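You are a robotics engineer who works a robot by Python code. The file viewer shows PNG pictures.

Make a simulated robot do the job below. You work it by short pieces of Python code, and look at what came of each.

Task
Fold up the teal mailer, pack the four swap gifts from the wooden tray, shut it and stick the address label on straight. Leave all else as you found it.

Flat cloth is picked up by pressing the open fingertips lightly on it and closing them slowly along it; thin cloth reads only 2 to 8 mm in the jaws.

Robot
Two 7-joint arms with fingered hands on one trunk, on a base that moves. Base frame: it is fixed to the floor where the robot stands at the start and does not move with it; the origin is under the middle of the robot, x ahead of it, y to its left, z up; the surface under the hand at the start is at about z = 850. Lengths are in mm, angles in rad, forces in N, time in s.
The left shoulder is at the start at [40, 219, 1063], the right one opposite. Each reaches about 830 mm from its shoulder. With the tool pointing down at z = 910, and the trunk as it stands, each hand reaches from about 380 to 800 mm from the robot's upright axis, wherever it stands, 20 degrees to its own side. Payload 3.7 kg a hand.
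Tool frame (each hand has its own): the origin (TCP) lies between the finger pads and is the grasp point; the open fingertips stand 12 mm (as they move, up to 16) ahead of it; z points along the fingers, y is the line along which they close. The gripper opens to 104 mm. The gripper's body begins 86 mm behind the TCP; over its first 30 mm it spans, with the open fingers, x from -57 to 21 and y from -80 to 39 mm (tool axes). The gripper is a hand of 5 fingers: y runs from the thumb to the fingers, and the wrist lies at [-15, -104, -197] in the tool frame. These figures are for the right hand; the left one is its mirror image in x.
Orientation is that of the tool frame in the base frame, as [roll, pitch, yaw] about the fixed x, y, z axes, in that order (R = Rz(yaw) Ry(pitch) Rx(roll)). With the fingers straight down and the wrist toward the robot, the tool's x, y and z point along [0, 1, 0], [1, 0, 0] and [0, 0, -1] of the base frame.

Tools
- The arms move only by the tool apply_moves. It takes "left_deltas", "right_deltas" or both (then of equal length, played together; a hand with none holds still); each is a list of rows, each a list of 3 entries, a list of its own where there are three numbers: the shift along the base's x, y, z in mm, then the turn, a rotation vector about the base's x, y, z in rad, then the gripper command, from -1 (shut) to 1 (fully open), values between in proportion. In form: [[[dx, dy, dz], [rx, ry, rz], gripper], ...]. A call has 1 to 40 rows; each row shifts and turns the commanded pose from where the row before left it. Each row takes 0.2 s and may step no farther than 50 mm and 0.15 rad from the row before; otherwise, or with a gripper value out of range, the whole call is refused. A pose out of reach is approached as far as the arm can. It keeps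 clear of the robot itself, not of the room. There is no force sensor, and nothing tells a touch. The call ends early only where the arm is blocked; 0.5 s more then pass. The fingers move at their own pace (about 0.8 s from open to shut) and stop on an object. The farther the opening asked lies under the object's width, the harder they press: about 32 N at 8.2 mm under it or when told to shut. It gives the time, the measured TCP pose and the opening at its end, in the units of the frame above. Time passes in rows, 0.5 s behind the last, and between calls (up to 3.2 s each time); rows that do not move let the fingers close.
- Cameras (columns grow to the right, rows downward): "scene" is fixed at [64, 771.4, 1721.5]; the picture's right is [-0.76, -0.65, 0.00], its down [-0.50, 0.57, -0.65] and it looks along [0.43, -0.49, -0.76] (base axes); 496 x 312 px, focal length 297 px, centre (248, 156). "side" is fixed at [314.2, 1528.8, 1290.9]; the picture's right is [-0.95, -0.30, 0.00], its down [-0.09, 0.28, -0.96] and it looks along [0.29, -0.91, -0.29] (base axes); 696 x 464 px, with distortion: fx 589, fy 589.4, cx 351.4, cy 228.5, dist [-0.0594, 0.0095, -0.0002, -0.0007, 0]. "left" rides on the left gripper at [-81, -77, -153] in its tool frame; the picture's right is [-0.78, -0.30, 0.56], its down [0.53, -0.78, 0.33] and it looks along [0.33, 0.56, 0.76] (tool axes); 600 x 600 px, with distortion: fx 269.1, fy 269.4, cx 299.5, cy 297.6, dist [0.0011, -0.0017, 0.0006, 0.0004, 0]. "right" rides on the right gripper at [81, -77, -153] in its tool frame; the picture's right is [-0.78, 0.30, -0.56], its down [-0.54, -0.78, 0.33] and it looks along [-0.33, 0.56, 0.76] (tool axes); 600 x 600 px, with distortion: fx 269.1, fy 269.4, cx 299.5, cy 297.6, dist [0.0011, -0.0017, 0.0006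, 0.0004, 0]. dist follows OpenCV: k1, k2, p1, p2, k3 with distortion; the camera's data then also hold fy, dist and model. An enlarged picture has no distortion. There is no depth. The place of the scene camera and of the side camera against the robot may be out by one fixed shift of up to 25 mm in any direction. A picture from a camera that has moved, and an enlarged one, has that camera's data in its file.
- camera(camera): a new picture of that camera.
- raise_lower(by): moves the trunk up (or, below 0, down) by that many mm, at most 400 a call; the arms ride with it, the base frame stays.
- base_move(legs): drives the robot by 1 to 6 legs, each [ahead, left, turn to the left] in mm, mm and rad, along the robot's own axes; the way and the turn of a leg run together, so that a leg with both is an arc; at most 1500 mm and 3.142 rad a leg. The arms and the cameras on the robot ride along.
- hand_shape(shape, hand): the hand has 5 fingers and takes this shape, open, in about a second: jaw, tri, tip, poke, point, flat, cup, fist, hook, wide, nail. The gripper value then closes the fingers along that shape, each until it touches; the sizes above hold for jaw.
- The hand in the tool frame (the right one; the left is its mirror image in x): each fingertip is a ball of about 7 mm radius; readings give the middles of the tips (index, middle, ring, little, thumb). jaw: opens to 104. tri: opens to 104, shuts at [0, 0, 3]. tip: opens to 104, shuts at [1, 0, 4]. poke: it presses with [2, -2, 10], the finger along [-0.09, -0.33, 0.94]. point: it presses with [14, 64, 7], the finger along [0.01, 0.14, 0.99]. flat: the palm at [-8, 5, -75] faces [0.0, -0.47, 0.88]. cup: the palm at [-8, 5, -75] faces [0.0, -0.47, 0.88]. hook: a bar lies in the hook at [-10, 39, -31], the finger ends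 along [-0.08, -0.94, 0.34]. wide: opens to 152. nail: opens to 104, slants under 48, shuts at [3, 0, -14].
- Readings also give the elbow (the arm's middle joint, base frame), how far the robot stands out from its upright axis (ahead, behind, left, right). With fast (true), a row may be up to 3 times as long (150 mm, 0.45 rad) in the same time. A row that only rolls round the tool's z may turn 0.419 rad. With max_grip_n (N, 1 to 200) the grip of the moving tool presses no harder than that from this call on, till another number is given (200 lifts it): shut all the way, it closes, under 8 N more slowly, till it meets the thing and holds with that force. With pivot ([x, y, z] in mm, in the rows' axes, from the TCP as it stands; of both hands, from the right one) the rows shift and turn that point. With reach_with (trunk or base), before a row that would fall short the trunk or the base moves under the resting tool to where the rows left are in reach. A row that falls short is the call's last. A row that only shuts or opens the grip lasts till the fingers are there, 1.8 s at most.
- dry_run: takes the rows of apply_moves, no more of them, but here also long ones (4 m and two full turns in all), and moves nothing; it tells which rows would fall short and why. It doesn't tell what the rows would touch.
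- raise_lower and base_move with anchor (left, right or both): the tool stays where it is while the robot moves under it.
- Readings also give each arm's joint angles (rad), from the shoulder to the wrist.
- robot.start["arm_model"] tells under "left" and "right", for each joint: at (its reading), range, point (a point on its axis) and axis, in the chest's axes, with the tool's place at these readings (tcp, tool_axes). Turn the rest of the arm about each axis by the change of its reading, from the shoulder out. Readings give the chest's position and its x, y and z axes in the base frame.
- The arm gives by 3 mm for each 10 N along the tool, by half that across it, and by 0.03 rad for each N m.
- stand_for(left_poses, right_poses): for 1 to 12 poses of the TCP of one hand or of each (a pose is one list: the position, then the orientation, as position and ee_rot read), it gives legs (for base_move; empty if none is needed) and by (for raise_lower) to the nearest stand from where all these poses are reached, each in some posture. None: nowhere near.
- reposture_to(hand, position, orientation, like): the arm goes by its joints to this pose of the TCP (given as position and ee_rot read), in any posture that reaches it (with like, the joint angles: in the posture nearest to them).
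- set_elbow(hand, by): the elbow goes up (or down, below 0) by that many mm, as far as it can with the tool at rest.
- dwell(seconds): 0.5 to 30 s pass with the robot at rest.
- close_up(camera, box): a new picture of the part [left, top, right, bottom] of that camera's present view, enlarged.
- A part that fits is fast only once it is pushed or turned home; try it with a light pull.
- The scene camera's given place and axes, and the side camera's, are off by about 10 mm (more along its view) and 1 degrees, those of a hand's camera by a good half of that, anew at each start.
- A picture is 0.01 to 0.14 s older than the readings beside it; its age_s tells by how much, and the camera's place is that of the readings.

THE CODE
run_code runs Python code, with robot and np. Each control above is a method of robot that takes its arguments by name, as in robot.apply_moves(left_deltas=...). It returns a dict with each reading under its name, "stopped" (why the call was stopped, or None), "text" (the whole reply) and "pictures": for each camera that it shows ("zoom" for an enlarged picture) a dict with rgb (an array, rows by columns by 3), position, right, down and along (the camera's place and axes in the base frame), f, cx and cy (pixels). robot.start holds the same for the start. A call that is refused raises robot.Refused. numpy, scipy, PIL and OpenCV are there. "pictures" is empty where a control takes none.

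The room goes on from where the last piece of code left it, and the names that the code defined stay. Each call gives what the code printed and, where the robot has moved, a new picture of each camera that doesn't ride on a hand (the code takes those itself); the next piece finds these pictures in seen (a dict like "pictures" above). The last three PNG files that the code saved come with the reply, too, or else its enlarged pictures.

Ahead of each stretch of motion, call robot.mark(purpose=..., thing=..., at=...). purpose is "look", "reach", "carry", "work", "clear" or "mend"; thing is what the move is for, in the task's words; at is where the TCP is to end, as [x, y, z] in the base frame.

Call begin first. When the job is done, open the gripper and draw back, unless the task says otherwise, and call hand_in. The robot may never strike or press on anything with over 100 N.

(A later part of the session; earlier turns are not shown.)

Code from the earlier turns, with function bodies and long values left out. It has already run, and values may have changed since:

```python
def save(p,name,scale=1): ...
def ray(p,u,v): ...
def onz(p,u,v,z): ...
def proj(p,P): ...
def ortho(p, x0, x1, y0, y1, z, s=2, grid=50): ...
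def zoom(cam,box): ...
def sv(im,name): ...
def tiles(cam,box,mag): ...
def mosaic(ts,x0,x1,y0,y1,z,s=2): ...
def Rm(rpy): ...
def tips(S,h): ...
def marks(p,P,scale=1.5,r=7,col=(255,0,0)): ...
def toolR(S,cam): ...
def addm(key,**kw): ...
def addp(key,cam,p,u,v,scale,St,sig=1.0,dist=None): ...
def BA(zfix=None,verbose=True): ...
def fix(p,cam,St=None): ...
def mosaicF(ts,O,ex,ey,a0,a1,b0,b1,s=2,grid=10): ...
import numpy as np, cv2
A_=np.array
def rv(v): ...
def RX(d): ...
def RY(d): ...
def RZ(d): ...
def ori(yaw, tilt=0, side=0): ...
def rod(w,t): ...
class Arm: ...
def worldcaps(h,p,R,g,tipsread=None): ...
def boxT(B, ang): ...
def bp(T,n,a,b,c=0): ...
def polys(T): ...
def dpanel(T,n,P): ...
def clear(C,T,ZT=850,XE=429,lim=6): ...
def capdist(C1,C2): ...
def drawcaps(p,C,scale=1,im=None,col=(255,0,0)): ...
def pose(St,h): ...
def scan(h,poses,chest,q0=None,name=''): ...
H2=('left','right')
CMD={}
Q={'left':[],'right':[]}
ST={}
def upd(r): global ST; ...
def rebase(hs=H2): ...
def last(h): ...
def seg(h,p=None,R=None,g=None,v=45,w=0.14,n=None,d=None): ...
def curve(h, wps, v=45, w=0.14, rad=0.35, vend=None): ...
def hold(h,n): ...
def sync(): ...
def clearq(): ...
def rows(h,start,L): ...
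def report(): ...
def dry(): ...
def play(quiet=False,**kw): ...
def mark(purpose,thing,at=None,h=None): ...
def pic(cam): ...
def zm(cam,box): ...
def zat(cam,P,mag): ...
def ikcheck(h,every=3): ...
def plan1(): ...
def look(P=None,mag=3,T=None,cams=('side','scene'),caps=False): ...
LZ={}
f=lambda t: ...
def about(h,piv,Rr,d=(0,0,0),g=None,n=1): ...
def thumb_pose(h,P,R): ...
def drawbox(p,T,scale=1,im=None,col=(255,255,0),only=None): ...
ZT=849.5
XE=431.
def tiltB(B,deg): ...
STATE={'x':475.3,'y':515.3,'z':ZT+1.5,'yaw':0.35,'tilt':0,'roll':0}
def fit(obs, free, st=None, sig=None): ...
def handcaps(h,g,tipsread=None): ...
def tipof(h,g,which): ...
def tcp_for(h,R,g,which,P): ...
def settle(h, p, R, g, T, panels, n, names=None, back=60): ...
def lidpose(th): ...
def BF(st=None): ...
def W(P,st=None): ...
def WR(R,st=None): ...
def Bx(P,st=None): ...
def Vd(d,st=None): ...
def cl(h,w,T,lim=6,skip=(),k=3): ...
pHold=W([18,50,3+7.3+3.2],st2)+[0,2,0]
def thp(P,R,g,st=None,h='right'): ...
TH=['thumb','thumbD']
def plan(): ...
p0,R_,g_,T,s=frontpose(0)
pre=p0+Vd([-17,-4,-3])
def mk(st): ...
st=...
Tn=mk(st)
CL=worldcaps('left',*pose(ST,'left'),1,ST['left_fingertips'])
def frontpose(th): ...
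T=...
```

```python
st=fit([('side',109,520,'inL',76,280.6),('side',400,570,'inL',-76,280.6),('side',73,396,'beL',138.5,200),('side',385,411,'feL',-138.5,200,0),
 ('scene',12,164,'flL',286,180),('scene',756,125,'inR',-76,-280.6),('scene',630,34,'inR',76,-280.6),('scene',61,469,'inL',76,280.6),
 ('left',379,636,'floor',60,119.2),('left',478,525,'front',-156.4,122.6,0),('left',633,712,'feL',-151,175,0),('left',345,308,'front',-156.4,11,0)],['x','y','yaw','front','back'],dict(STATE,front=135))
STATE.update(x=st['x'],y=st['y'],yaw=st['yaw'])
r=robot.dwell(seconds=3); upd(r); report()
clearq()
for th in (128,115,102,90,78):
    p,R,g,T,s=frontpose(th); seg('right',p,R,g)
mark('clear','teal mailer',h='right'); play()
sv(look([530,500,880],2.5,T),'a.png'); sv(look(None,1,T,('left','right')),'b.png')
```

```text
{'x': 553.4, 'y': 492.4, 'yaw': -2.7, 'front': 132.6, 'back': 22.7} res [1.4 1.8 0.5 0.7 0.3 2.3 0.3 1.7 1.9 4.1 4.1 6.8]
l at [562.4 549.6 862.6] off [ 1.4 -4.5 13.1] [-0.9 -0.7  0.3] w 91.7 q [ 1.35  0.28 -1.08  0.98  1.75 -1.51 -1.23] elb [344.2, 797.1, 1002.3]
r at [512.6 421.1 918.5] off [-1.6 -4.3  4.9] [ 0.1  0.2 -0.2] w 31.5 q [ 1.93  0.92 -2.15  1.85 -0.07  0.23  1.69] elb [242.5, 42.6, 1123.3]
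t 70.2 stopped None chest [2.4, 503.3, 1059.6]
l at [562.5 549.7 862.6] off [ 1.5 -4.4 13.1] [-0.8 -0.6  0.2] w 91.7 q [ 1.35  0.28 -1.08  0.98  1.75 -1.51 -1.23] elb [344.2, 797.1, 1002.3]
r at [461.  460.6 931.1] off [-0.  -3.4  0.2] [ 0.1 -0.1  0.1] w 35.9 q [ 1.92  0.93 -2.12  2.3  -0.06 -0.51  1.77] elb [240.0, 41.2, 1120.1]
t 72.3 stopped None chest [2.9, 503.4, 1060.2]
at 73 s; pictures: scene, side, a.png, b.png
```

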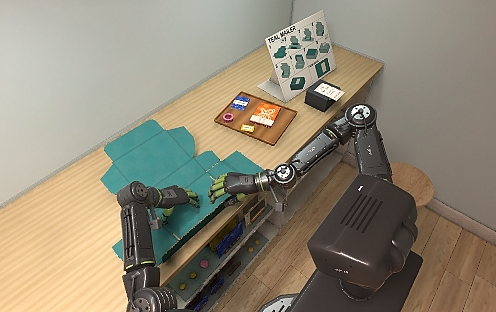

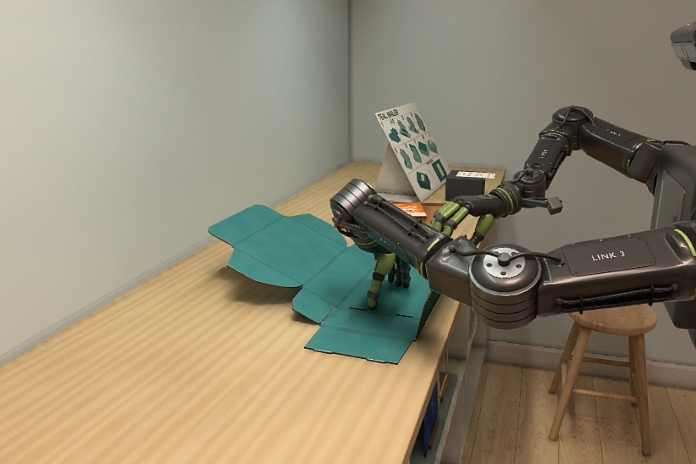

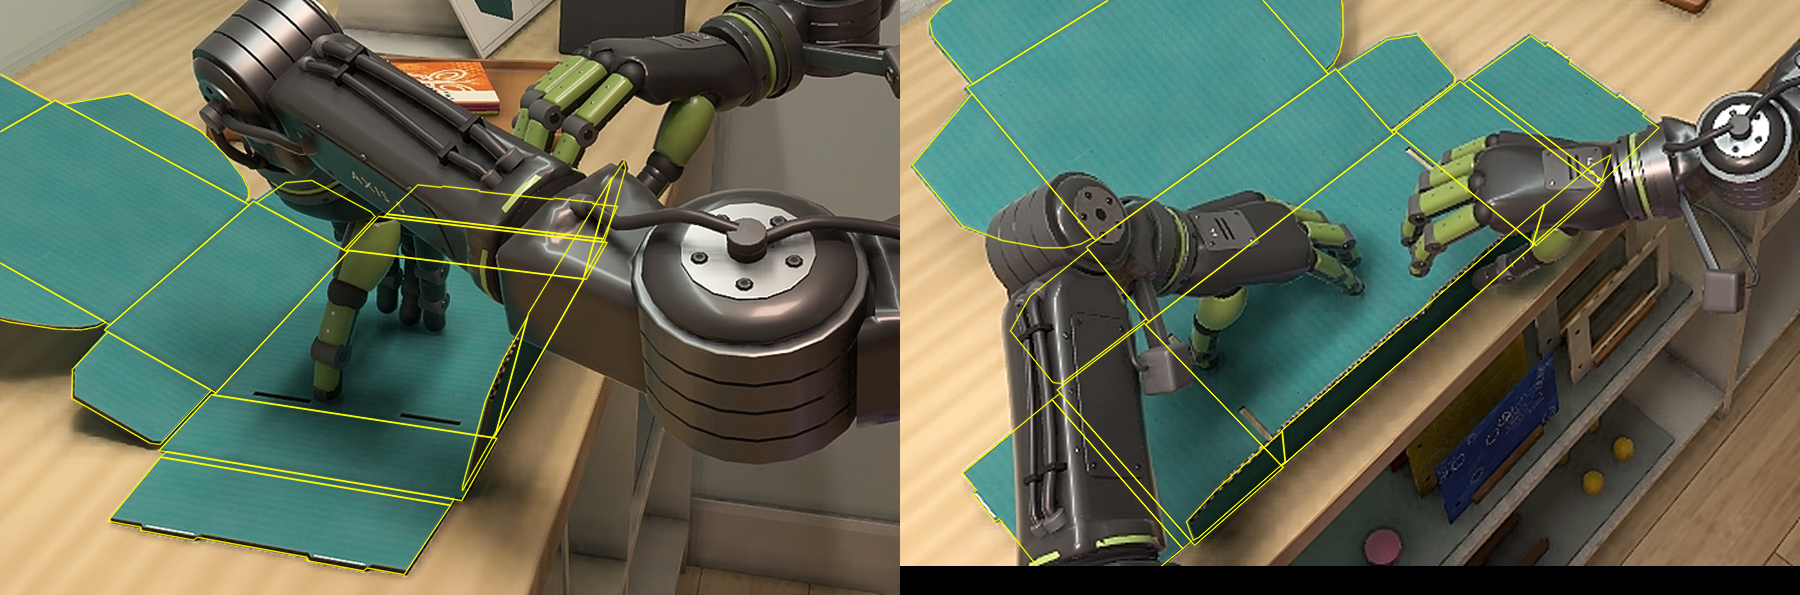

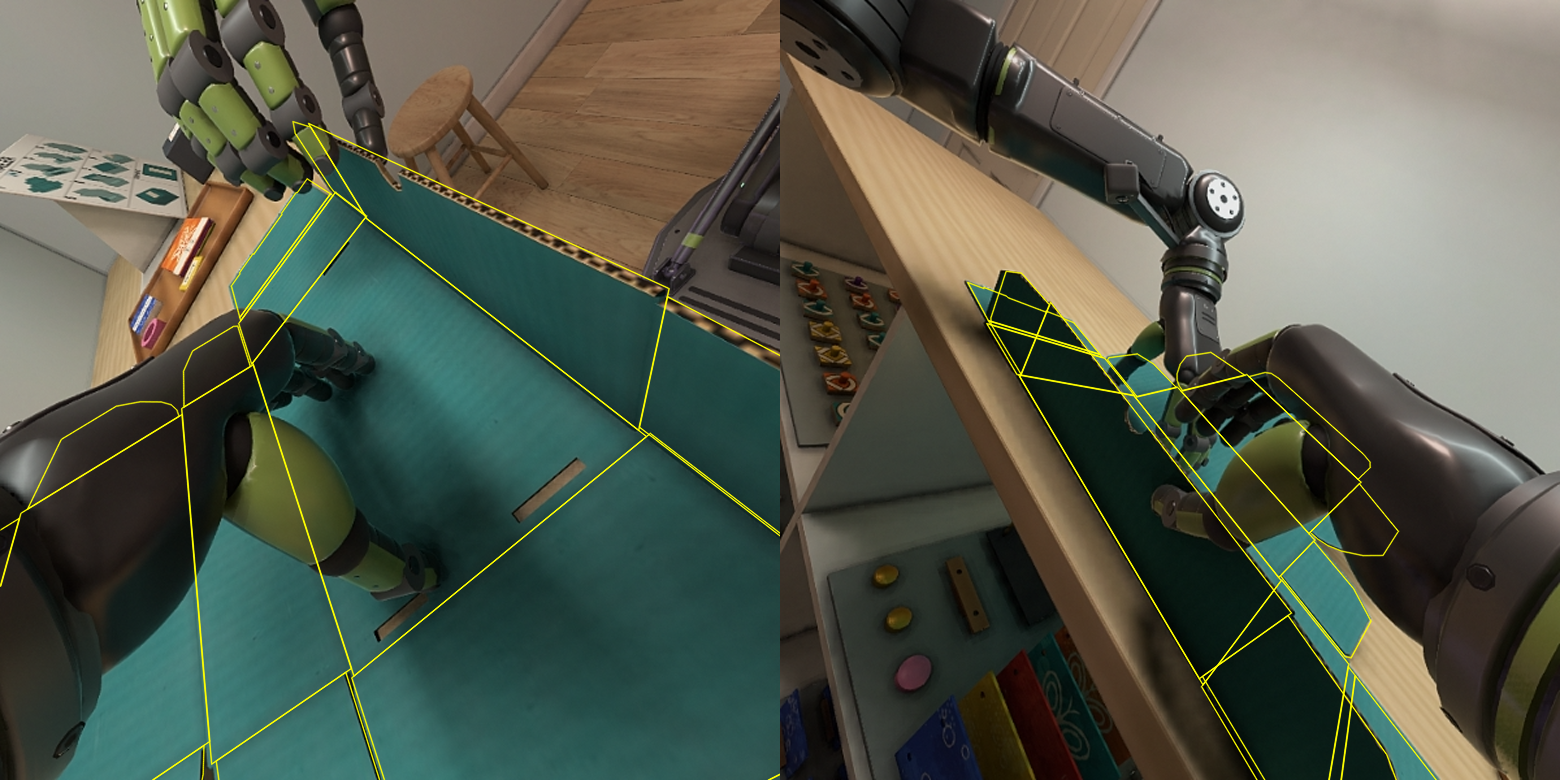

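```python
st=fit([('left',666,299,'front',-156.4,122.6,0),('left',377,162,'front',-156.4,-11,0),('left',406,175,'front',-156.4,11,0),('right',222,270,'feL',-138.5,200,0),('right',346,408,'front',-156.4,11,0),('right',375,437,'front',-156.4,-11,0)],['front'],dict(STATE,front=80))
Tn=mk(st); tp=tips(ST,'right'); print(dpanel(Tn,'front',tp))
z1=zat('right',tp[4],6); z2=zat('scene',tp[4],8); z3=zat('left',tp[4],6)
sv(np.hstack([drawbox(z1,Tn,1.,marks(z1,tp[4:],1.),only=['front']),marks(z3,tp[4:],1.)]),'a.png'); sv(marks(z2,tp[4:],2),'b.png')
```

```text
{'front': 79.0} res [1.4 1.6 2.9 3.9 4.2 6.2]
[22.14 32.4  43.24 55.75  8.56]
at 76 s; pictures: a.png, b.png
```

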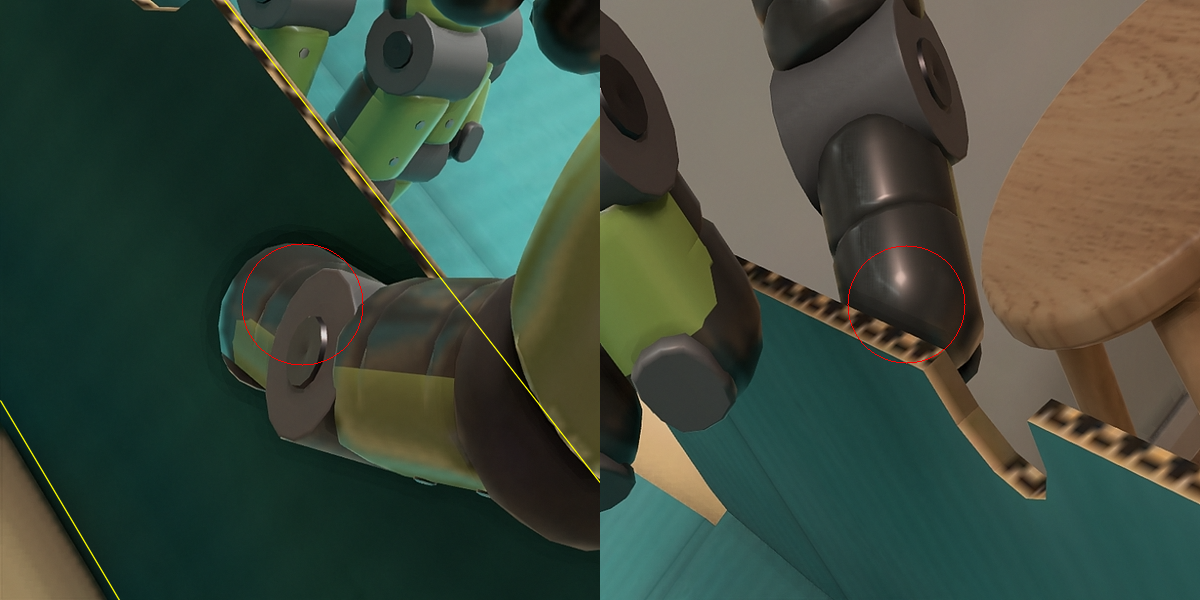

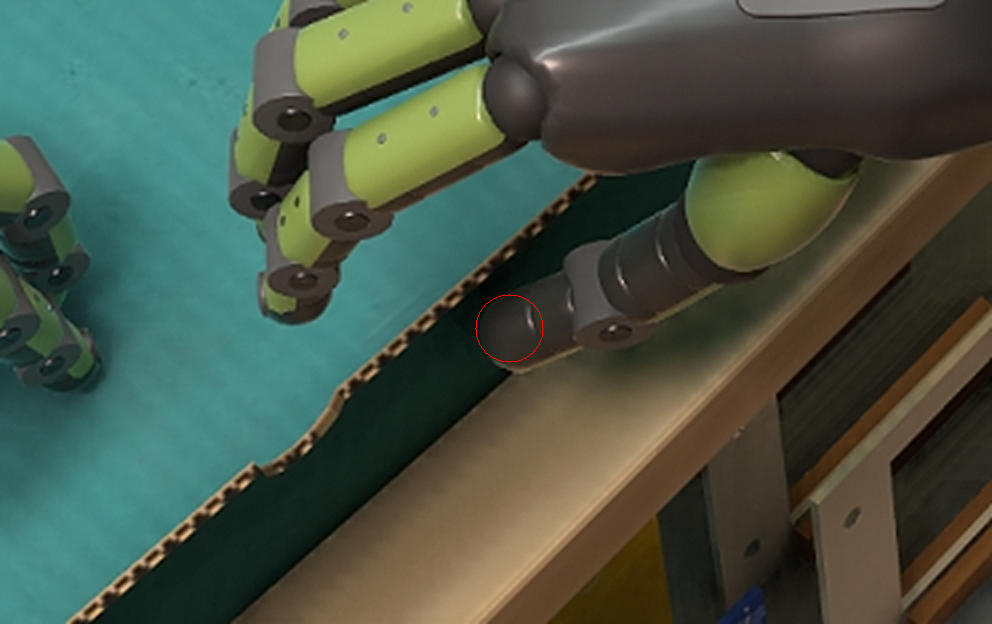

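```python
clearq()
for th in (66,54,44):
    p,R,g,T,s=frontpose(th); seg('right',p+[0,0,2],R,g); print(cl('right',last('right'),T,6))
mark('clear','teal mailer',h='right'); play()
sv(look([530,500,880],2.5,mk(dict(STATE,front=65))),'a.png'); sv(look(None,1,mk(dict(STATE,front=65)),('left','right')),'b.png')
```

```text
[(-0.7, 'thumb', 'front')]
[(-1.1, 'thumb', 'front')]
[(-1.4, 'thumb', 'front'), (4.2, 'thumbD', 'front')]
l at [562.5 549.8 862.8] off [ 1.5 -4.3 13.3] [-1.1 -0.6  0.4] w 91.7 q [ 1.34  0.28 -1.08  0.97  1.75 -1.5  -1.23] elb [344.4, 797.1, 1001.6]
r at [431.4 465.2 912.6] off [-0.4 -3.2  1.8] [ 0.3 -0.3  0.3] w 37.2 q [ 1.79  0.91 -2.1   2.43 -0.18 -0.79  1.81] elb [247.9, 49.0, 1098.5]
t 76.6 stopped None chest [2.2, 504.2, 1063.0]
at 78 s; pictures: scene, side, a.png, b.png
```

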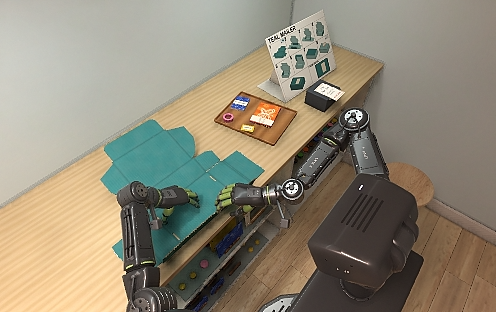

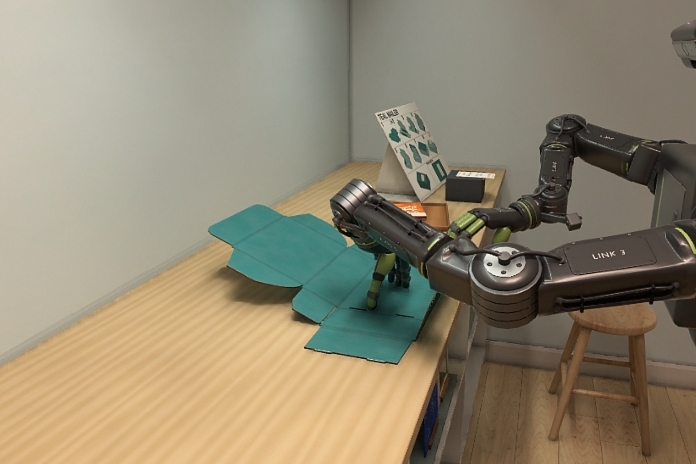

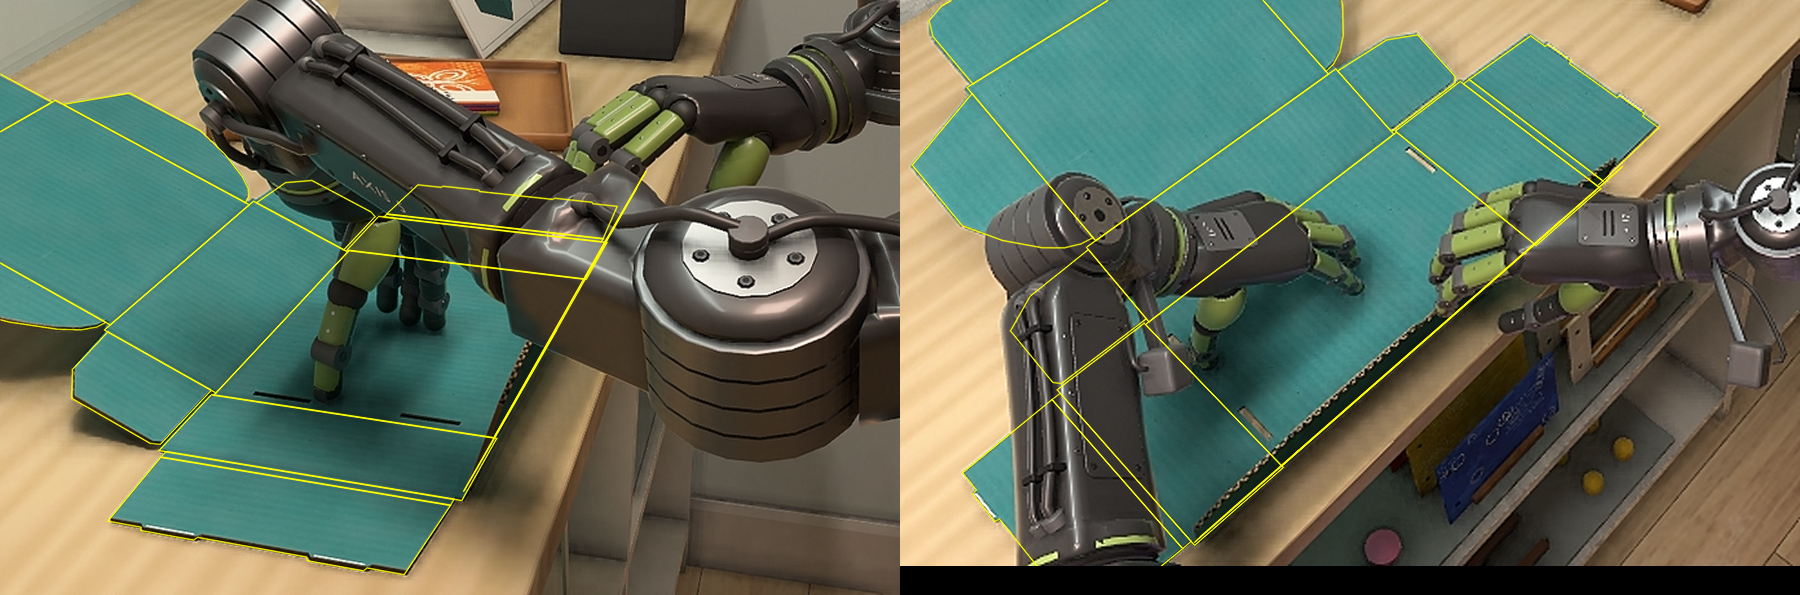

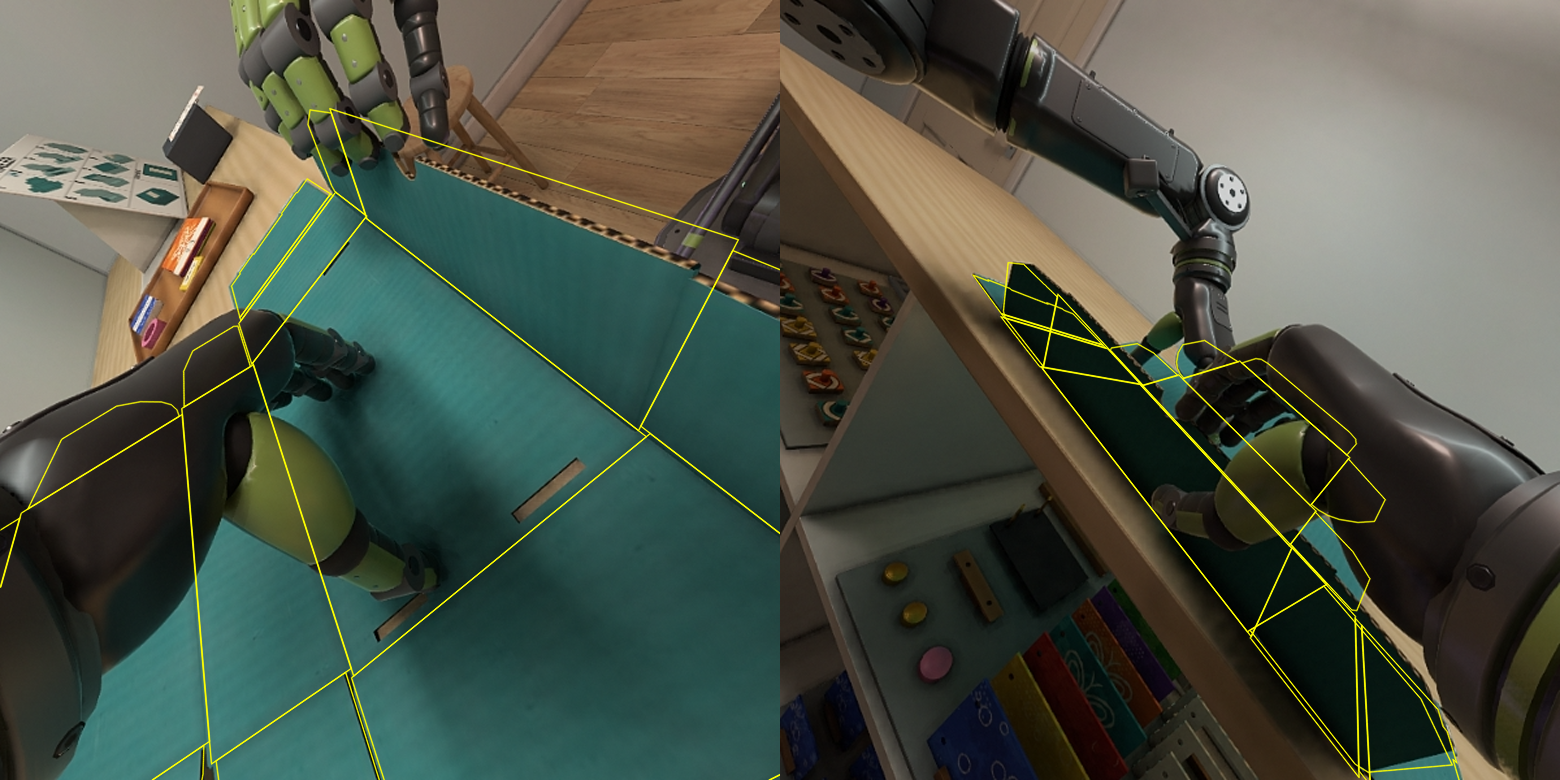

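```python
st=fit([('left',698,268,'front',-156.4,122.6,0),('left',420,160,'front',-156.4,11,0),('right',229,263,'feL',-138.5,200,0)],['front'],dict(STATE,front=73))
Tn=mk(st); tp=tips(ST,'right'); print(Bx(tp).round(1),dpanel(Tn,'front',tp), Bx(bp(Tn,'front',-156.4,0)))
z1=zat('right',tp[1],6); z2=zat('scene',tp[1],8); z3=zat('left',tp[1],6)
sv(np.hstack([drawbox(z1,Tn,1.,marks(z1,tp,1.),only=['front']),drawbox(z3,Tn,1.,marks(z3,tp,1.),only=['front'])]),'a.png'); sv(marks(z2,tp,2),'b.png')
```

```text
{'front': 72.0} res [0.9 1.9 5.3]
[[-107.1  -12.3   76.7]
 [ -95.8  -24.3   77.5]
 [ -86.9  -38.2   78.6]
 [ -79.6  -54.6   90.2]
 [-134.2  -45.6   44.2]] [ 4.49  8.56 17.13 29.01 35.51] [-104.62    0.     72.82]
at 80 s; pictures: a.png, b.png
```

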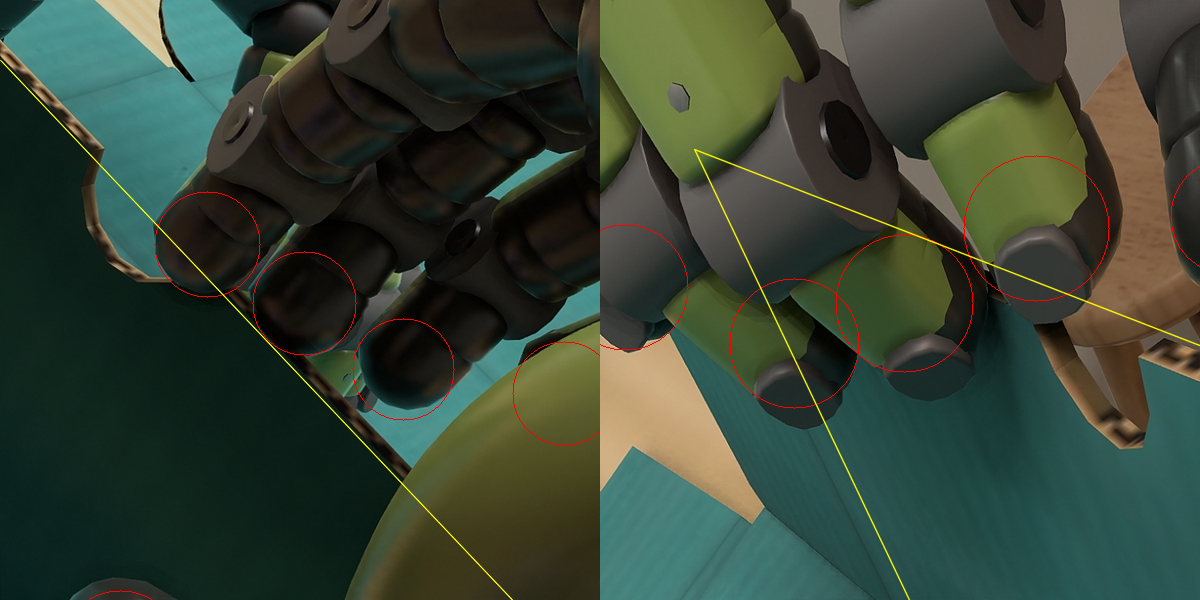

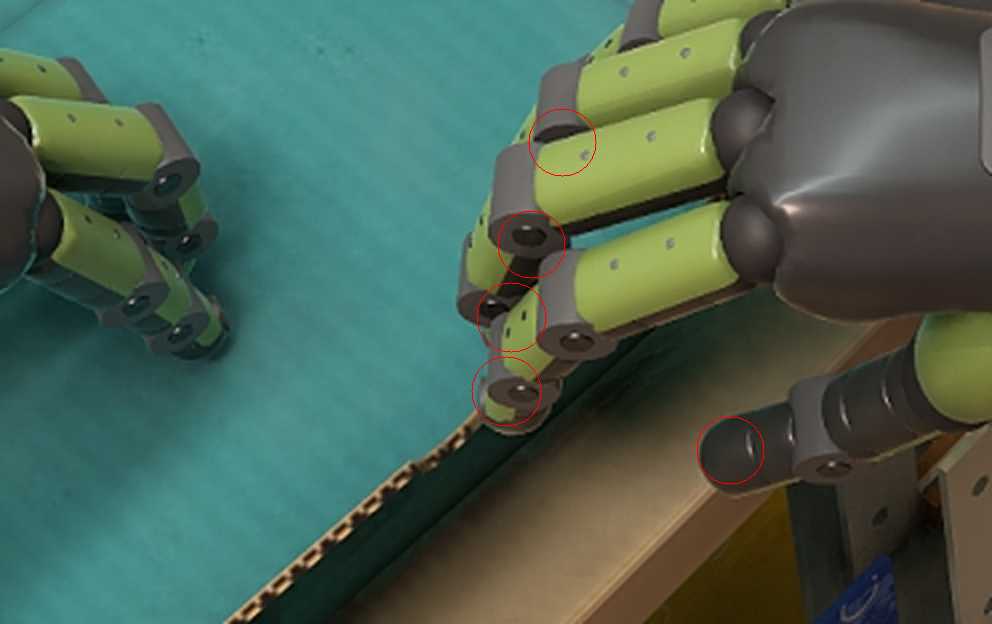

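```python
CL=worldcaps('left',*pose(ST,'left'),1,ST['left_fingertips'])
clearq()
p,R,g,T,s=frontpose(54); seg('right',p+[0,0,6],R,-0.1); p,R,g,T,s=frontpose(66); seg('right',p+[0,0,2],R,-0.15)
mark('work','teal mailer',at=frontpose(148)[0]); play()
sv(look(None,1,mk(dict(STATE,front=76)),('left','right')),'b.png')
```

```text
l at [562.3 549.4 862.6] off [ 1.3 -4.7 13.1] [-1.  -0.5  0. ] w 92.0 q [ 1.34  0.28 -1.08  0.98  1.75 -1.51 -1.23] elb [343.3, 795.4, 1001.7]
r at [449.5 465.2 927.7] off [-0.3 -2.1  0.1] [ 0.4 -0.3  0. ] w 42.8 q [ 1.85  0.92 -2.09  2.37 -0.1  -0.68  1.79] elb [246.9, 46.2, 1111.7]
t 80.8 stopped None chest [2.5, 504.1, 1062.9]
at 81 s; pictures: scene, side, b.png
```

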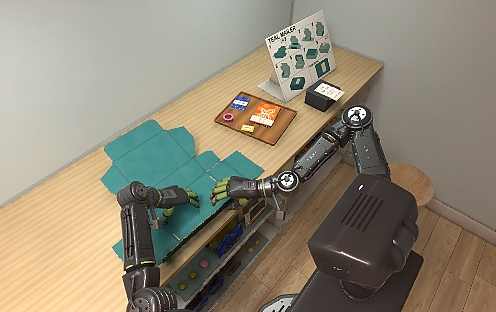

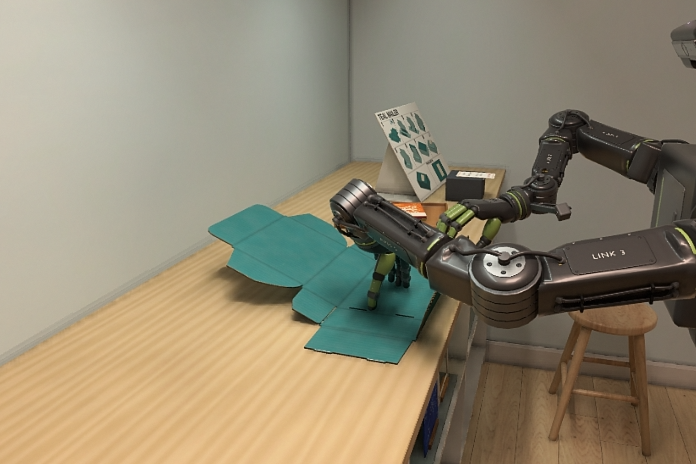

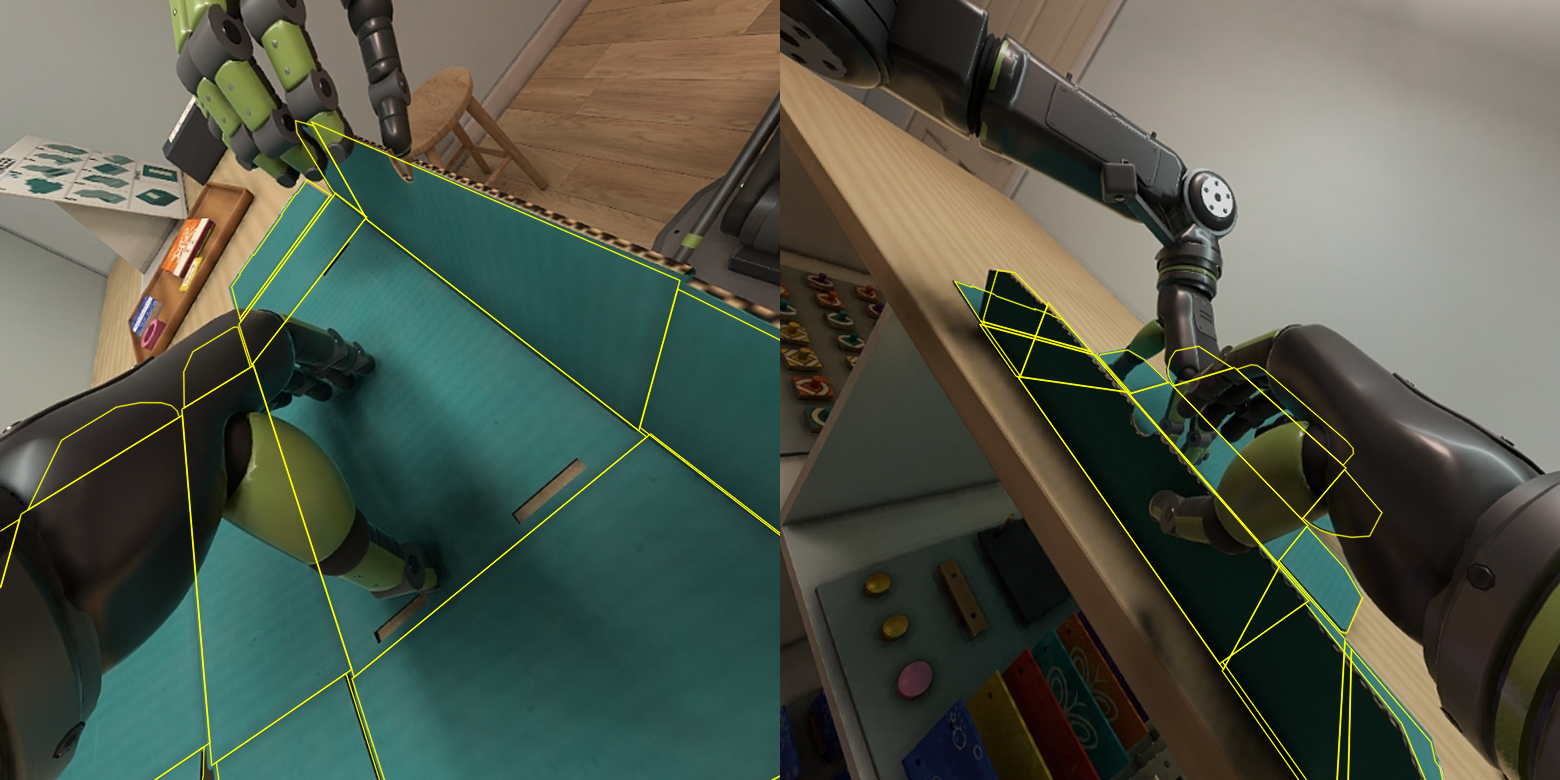

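```python
clearq()
for th in (80,95,110,124,136,145,151):
    p,R,g,T,s=frontpose(th); seg('right',p+[1,1,-2],R,g)
print(capdist(CL,worldcaps('right',*last('right'))))
mark('work','teal mailer',h='right'); play()
sv(look([530,500,880],2.5,mk(dict(STATE,front=145))),'a.png'); sv(look(None,1,mk(dict(STATE,front=145)),('left','right')),'b.png')
```

```text
(np.float64(40.2), 'middleP', 'index')
l at [562.  548.1 861.9] off [ 1.  -6.  12.4] [-0.6 -0.8  0.3] w 91.3 q [ 1.34  0.28 -1.08  0.97  1.75 -1.5  -1.24] elb [340.7, 795.4, 1003.1]
r at [524.2 424.3 913.8] off [-4.7  0.8 10.8] [0.6 0.  0.2] w 31.5 q [ 1.84  0.9  -2.07  1.76 -0.1   0.31  1.68] elb [256.0, 49.2, 1112.5]
t 82.8 stopped None chest [0.6, 502.8, 1063.3]
at 84 s; pictures: scene, side, a.png, b.png
```

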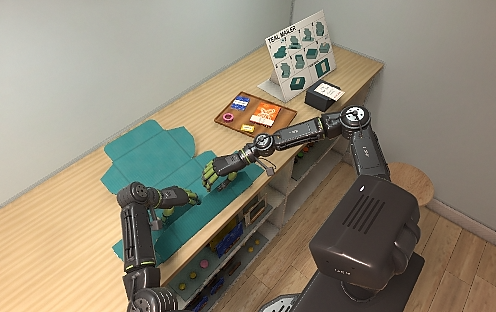

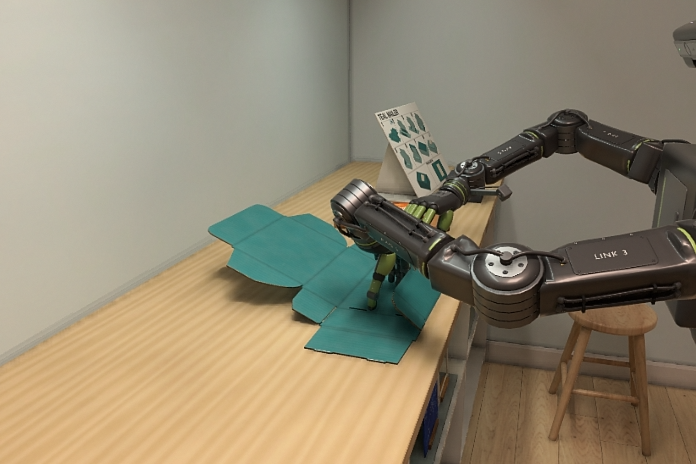

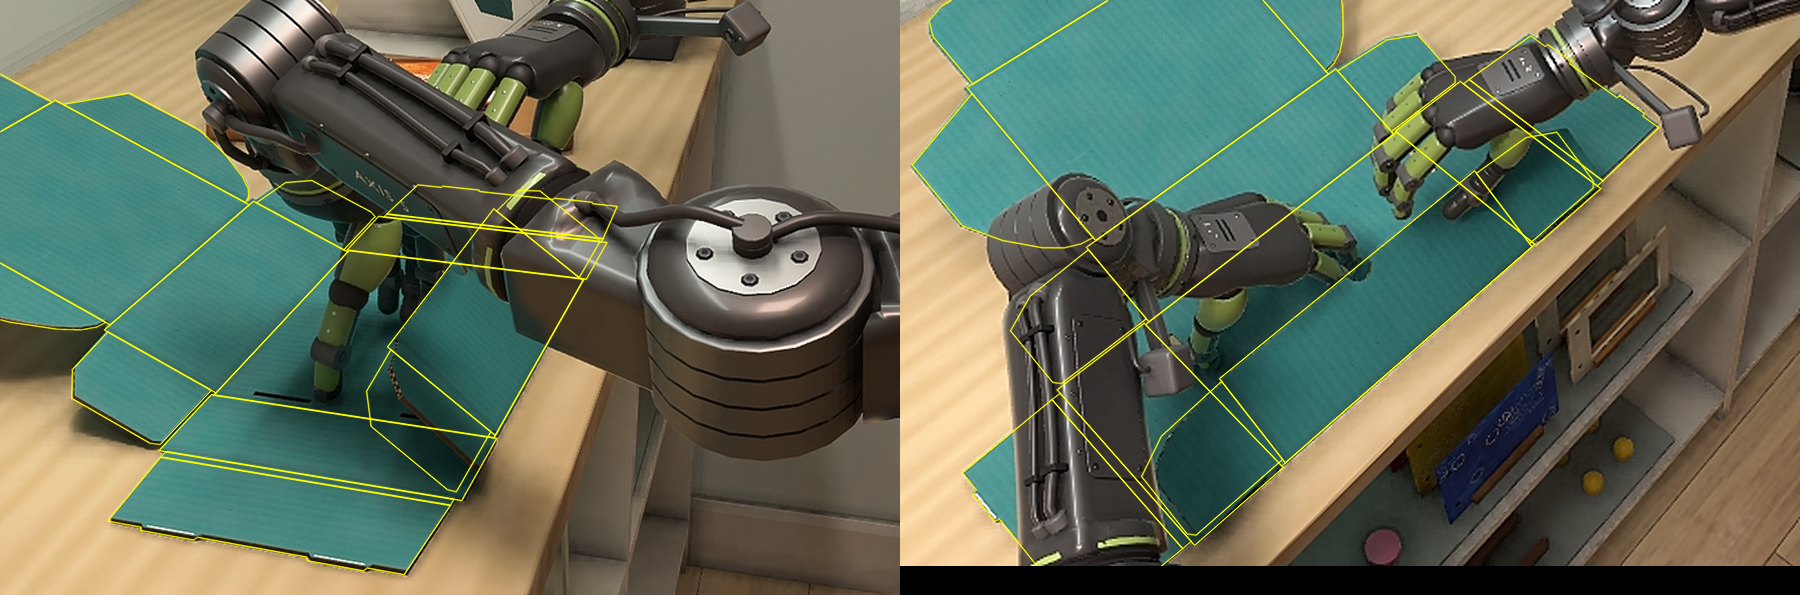

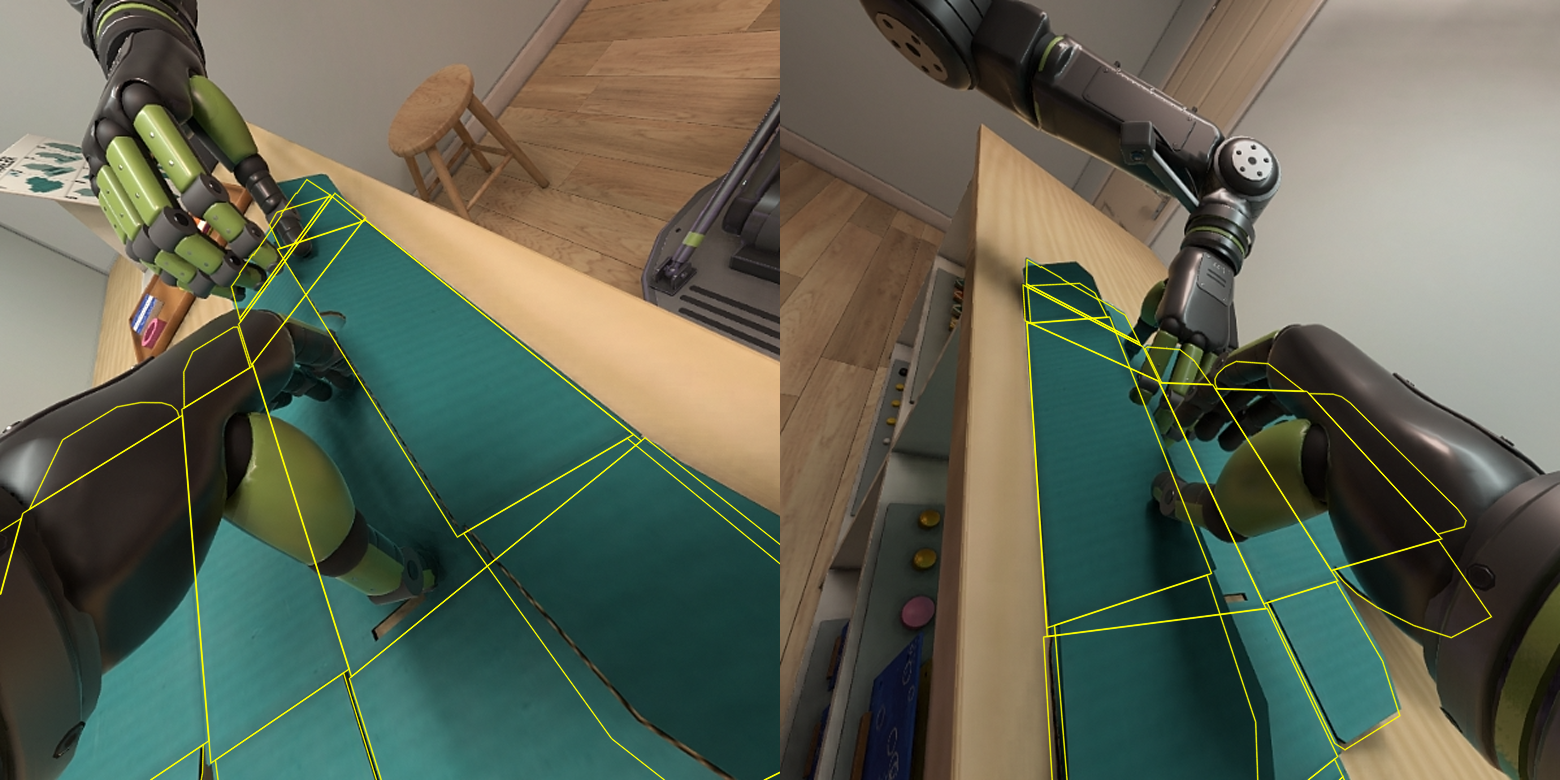

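```python
st=fit([('left',468,530,'front',-156.4,122.6,0),('left',647,724,'feL',-151,175,0),('left',335,330,'front',-156.4,11,0),('side',393,385,'feL',-138.5,200,0),('side',392,342,'front',-156.4,122.6,0),('scene',322,374,'front',-156.4,122.6,0),('scene',661,130,'feR',-151,-175,0),('right',438,568,'front',-156.4,-122.6,0),('right',490,687,'feR',-151,-175,0)],['front','feL','feR'],dict(STATE,front=142))
clearq()
for th in (138,124,110,97,85,74):
    p,R,g,T,s=frontpose(th); seg('right',p+[0,0,max(0,(100-th)*0.15)],R,g+max(0,(100-th)*0.008))
mark('clear','teal mailer',h='right'); play()
Tn=mk(dict(STATE,front=83))
sv(look([530,500,880],2.5,Tn),'a.png'); sv(look(None,1,Tn,('left','right')),'b.png')
```

```text
{'front': 139.5, 'feL': -15.9, 'feR': -27.8} res [ 2.9  0.2  1.4  6.9  2.7  2.9 19.3  2.3  2. ]
l at [561.4 548.7 863.6] off [ 0.4 -5.4 14.1] [-0.8 -0.6 -0. ] w 93.3 q [ 1.34  0.28 -1.08  0.97  1.75 -1.51 -1.24] elb [342.7, 798.4, 1003.4]
r at [457.  463.1 934.3] off [-0.2 -2.3  1. ] [ 0.3 -0.1 -0.2] w 47.7 q [ 1.9   0.92 -2.12  2.33 -0.08 -0.59  1.79] elb [246.8, 44.0, 1122.9]
t 85.4 stopped None chest [2.1, 502.8, 1065.0]
at 86 s; pictures: scene, side, a.png, b.png
```

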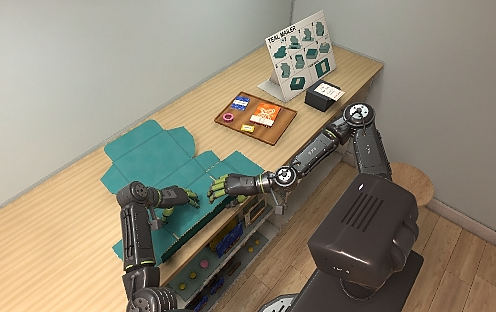

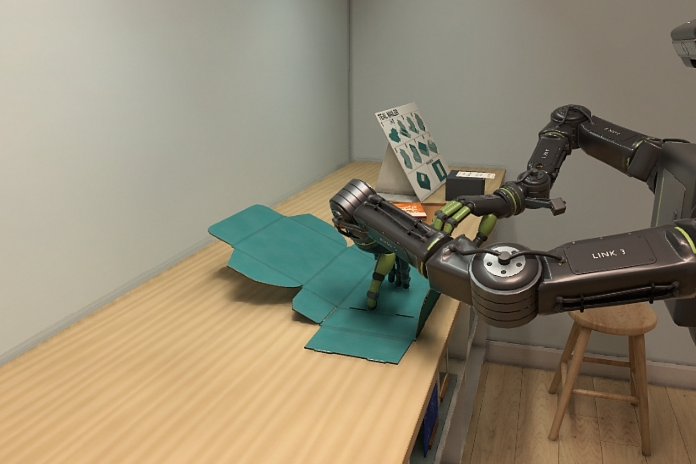

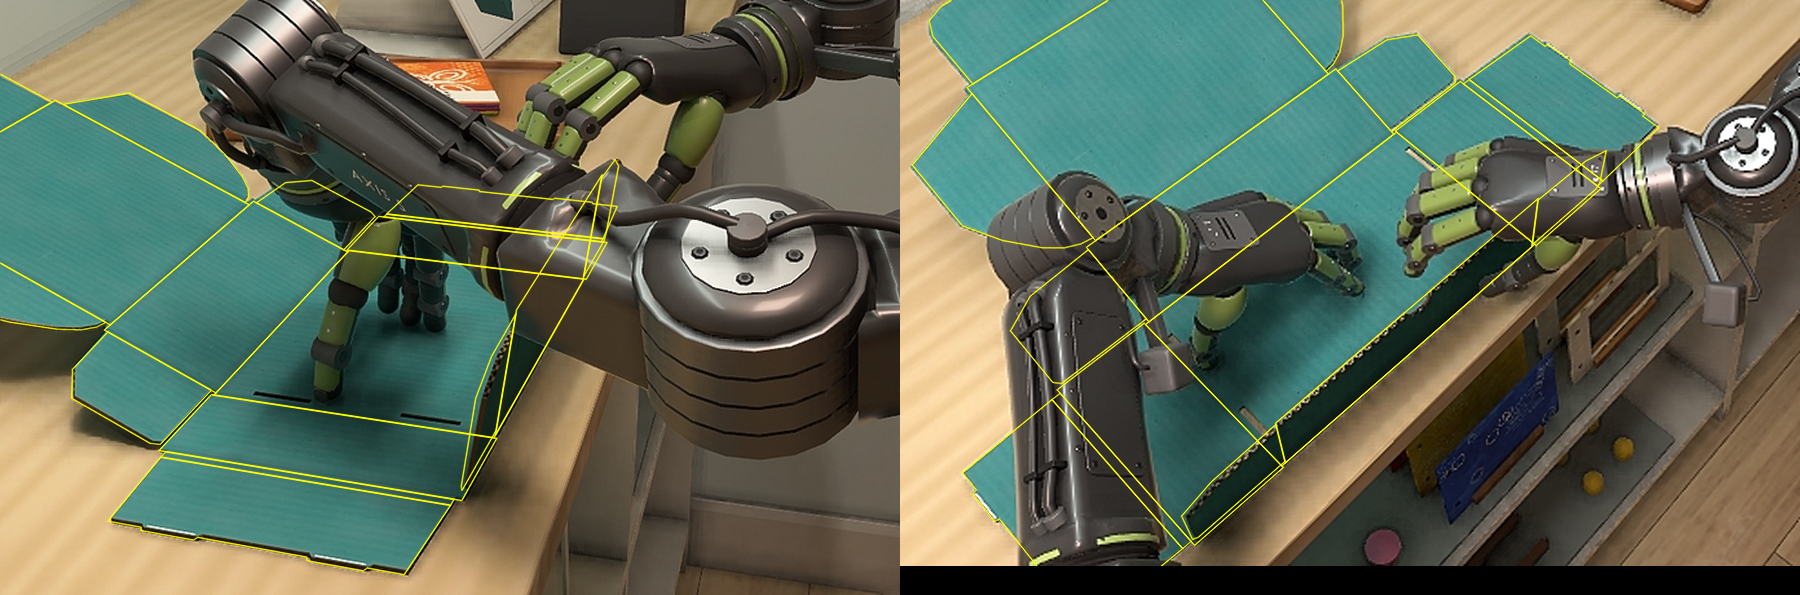

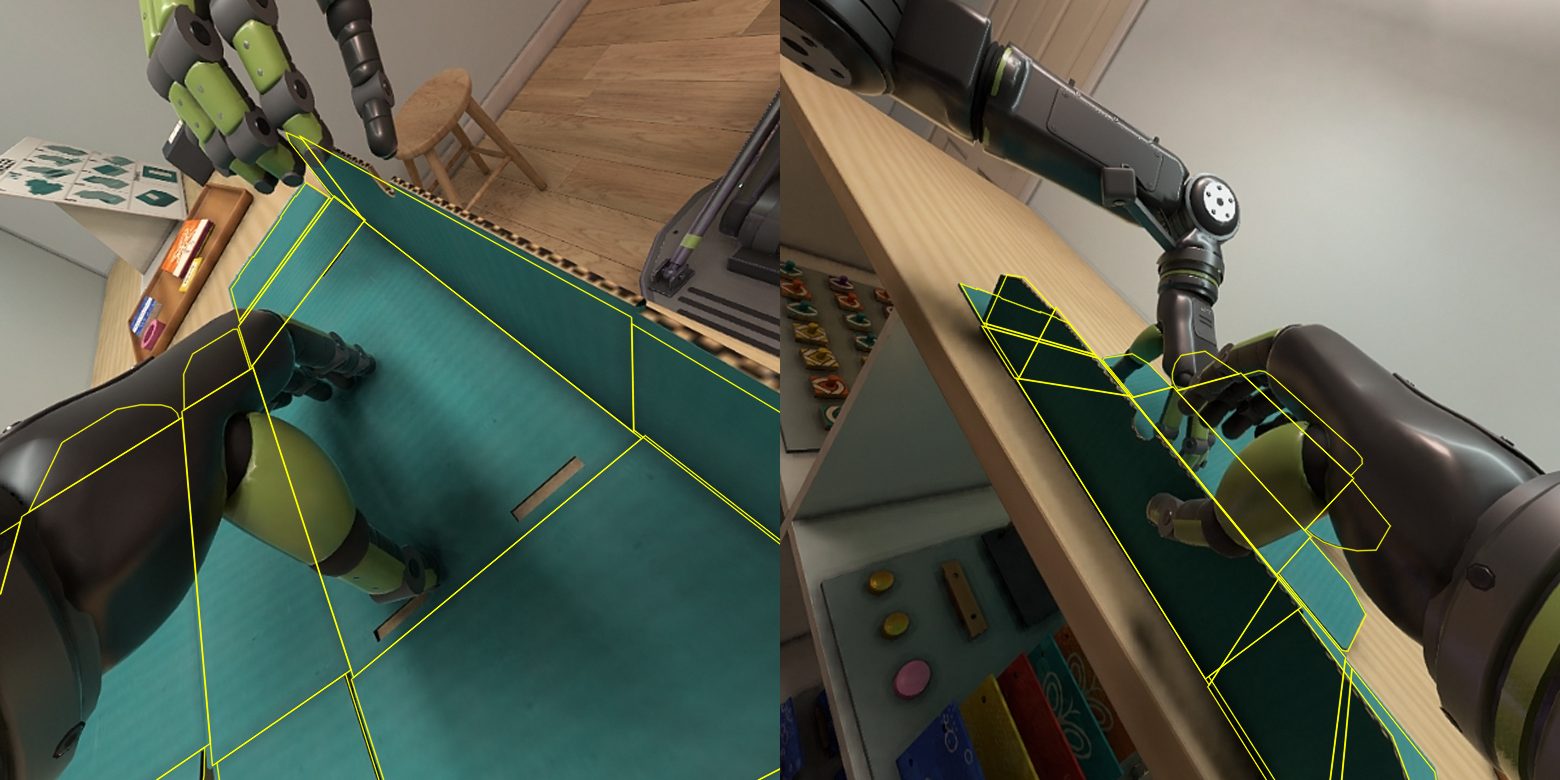

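```python
STATE.update(front=81,feL=0,feR=0)
T1=mk(STATE); st3=dict(STATE,x=482.,y=STATE['y'],yaw=0.); T3=mk(st3)
OFF=A_([0,2.5,-0.8])
Rp=ori(-88,0.5,0)
def lp(a,b,z,st): return W([a,b,z],st)+OFF
pHold=lp(-14,35,3+7.3+3.2,st3); RH=ori(-58,0.5,2)
def plan():
    clearq()
    curve('right',[(last('right')[0]+[-12,-20,40],None,0.3),(A_([480,300,985.]),ori(55,22),1),(A_([570,225,950.]),ori(55,10),1)],v=38,vend=25)
    seg('left',d=[0,0,18],n=3)
    curve('left',[(lp(-45,24,19,STATE),Rp,1)],v=22)
    x0=last('left')[0].copy(); xe=482-81.4+1.5+12.0
    seg('left',[x0[0]-20,x0[1],x0[2]],n=2); seg('left',[xe+8,x0[1],x0[2]],n=4); seg('left',[xe,x0[1],x0[2]],n=1)
    n1=len(Q['left'])
    curve('left',[(last('left')[0]+[22,3,4],ori(-80,0.5,0),1),(pHold+[0,0,9],RH,1)],v=20)
    return n1
n1=plan(); sync(); r=dry()
for i,(a,b) in enumerate(zip(Q['left'],Q['right'])):
    xc=min(STATE['x'],Q['left'][min(i,n1-1)][0][0]+81.4-13.5); T=mk(dict(st3,x=xc)) if xc<STATE['x']-10 else T1
    print(i,round(xc),cl('left',a,T,5,('table',),2),cl('right',b,T,15,(),1),capdist(worldcaps('left',*a),worldcaps('right',*b))[0])
clearq()
```

```text
17 rows: every row is in reach
left fingertips at the last pose, as now bent (base frame): [[494.0, 476.0, 869.0], [509.0, 485.0, 869.0], [522.0, 493.0, 873.0], [534.0, 503.0, 893.0], [437.0, 577.0, 870.0]]
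right fingertips at the last pose, as now bent (base frame): [[583.0, 252.0, 952.0], [597.0, 243.0, 952.0], [610.0, 233.0, 956.0], [622.0, 224.0, 969.0], [552.0, 197.0, 942.0]]
0 553 [(-7.4, 'middle', 'floor'), (-7.3, 'index', 'floor')] [] 82.2
1 553 [(-1.4, 'middle', 'floor'), (-1.3, 'index', 'floor')] [] 99.0
2 553 [(4.6, 'middle', 'floor'), (4.7, 'index', 'floor')] [] 115.3
3 553 [(4.6, 'middle', 'floor'), (4.9, 'thumb', 'floor')] [] 120.4
4 553 [(4.4, 'middle', 'floor')] [] 129.8
5 553 [(4.2, 'middle', 'floor')] [] 137.6
6 553 [(4.2, 'middle', 'floor')] [] 153.5
7 553 [(4.2, 'middle', 'floor'), (4.6, 'thumb', 'front')] [] 175.7
8 541 [(2.7, 'index', 'front'), (3.6, 'indexD', 'front')] [] 202.5
9 524 [(2.7, 'index', 'front'), (3.6, 'indexD', 'front')] [] 209.3
10 507 [(2.7, 'index', 'front'), (3.6, 'indexD', 'front')] [] 217.2
11 490 [(2.7, 'index', 'front'), (3.6, 'indexD', 'front')] [] 226.0
12 482 [(2.7, 'index', 'front'), (3.6, 'indexD', 'front')] [] 230.4
13 482 [] [] 223.1
14 482 [] [] 221.4
15 482 [] [] 221.0
16 482 [] [] 219.6
at 88 s; pictures: scene, side
```

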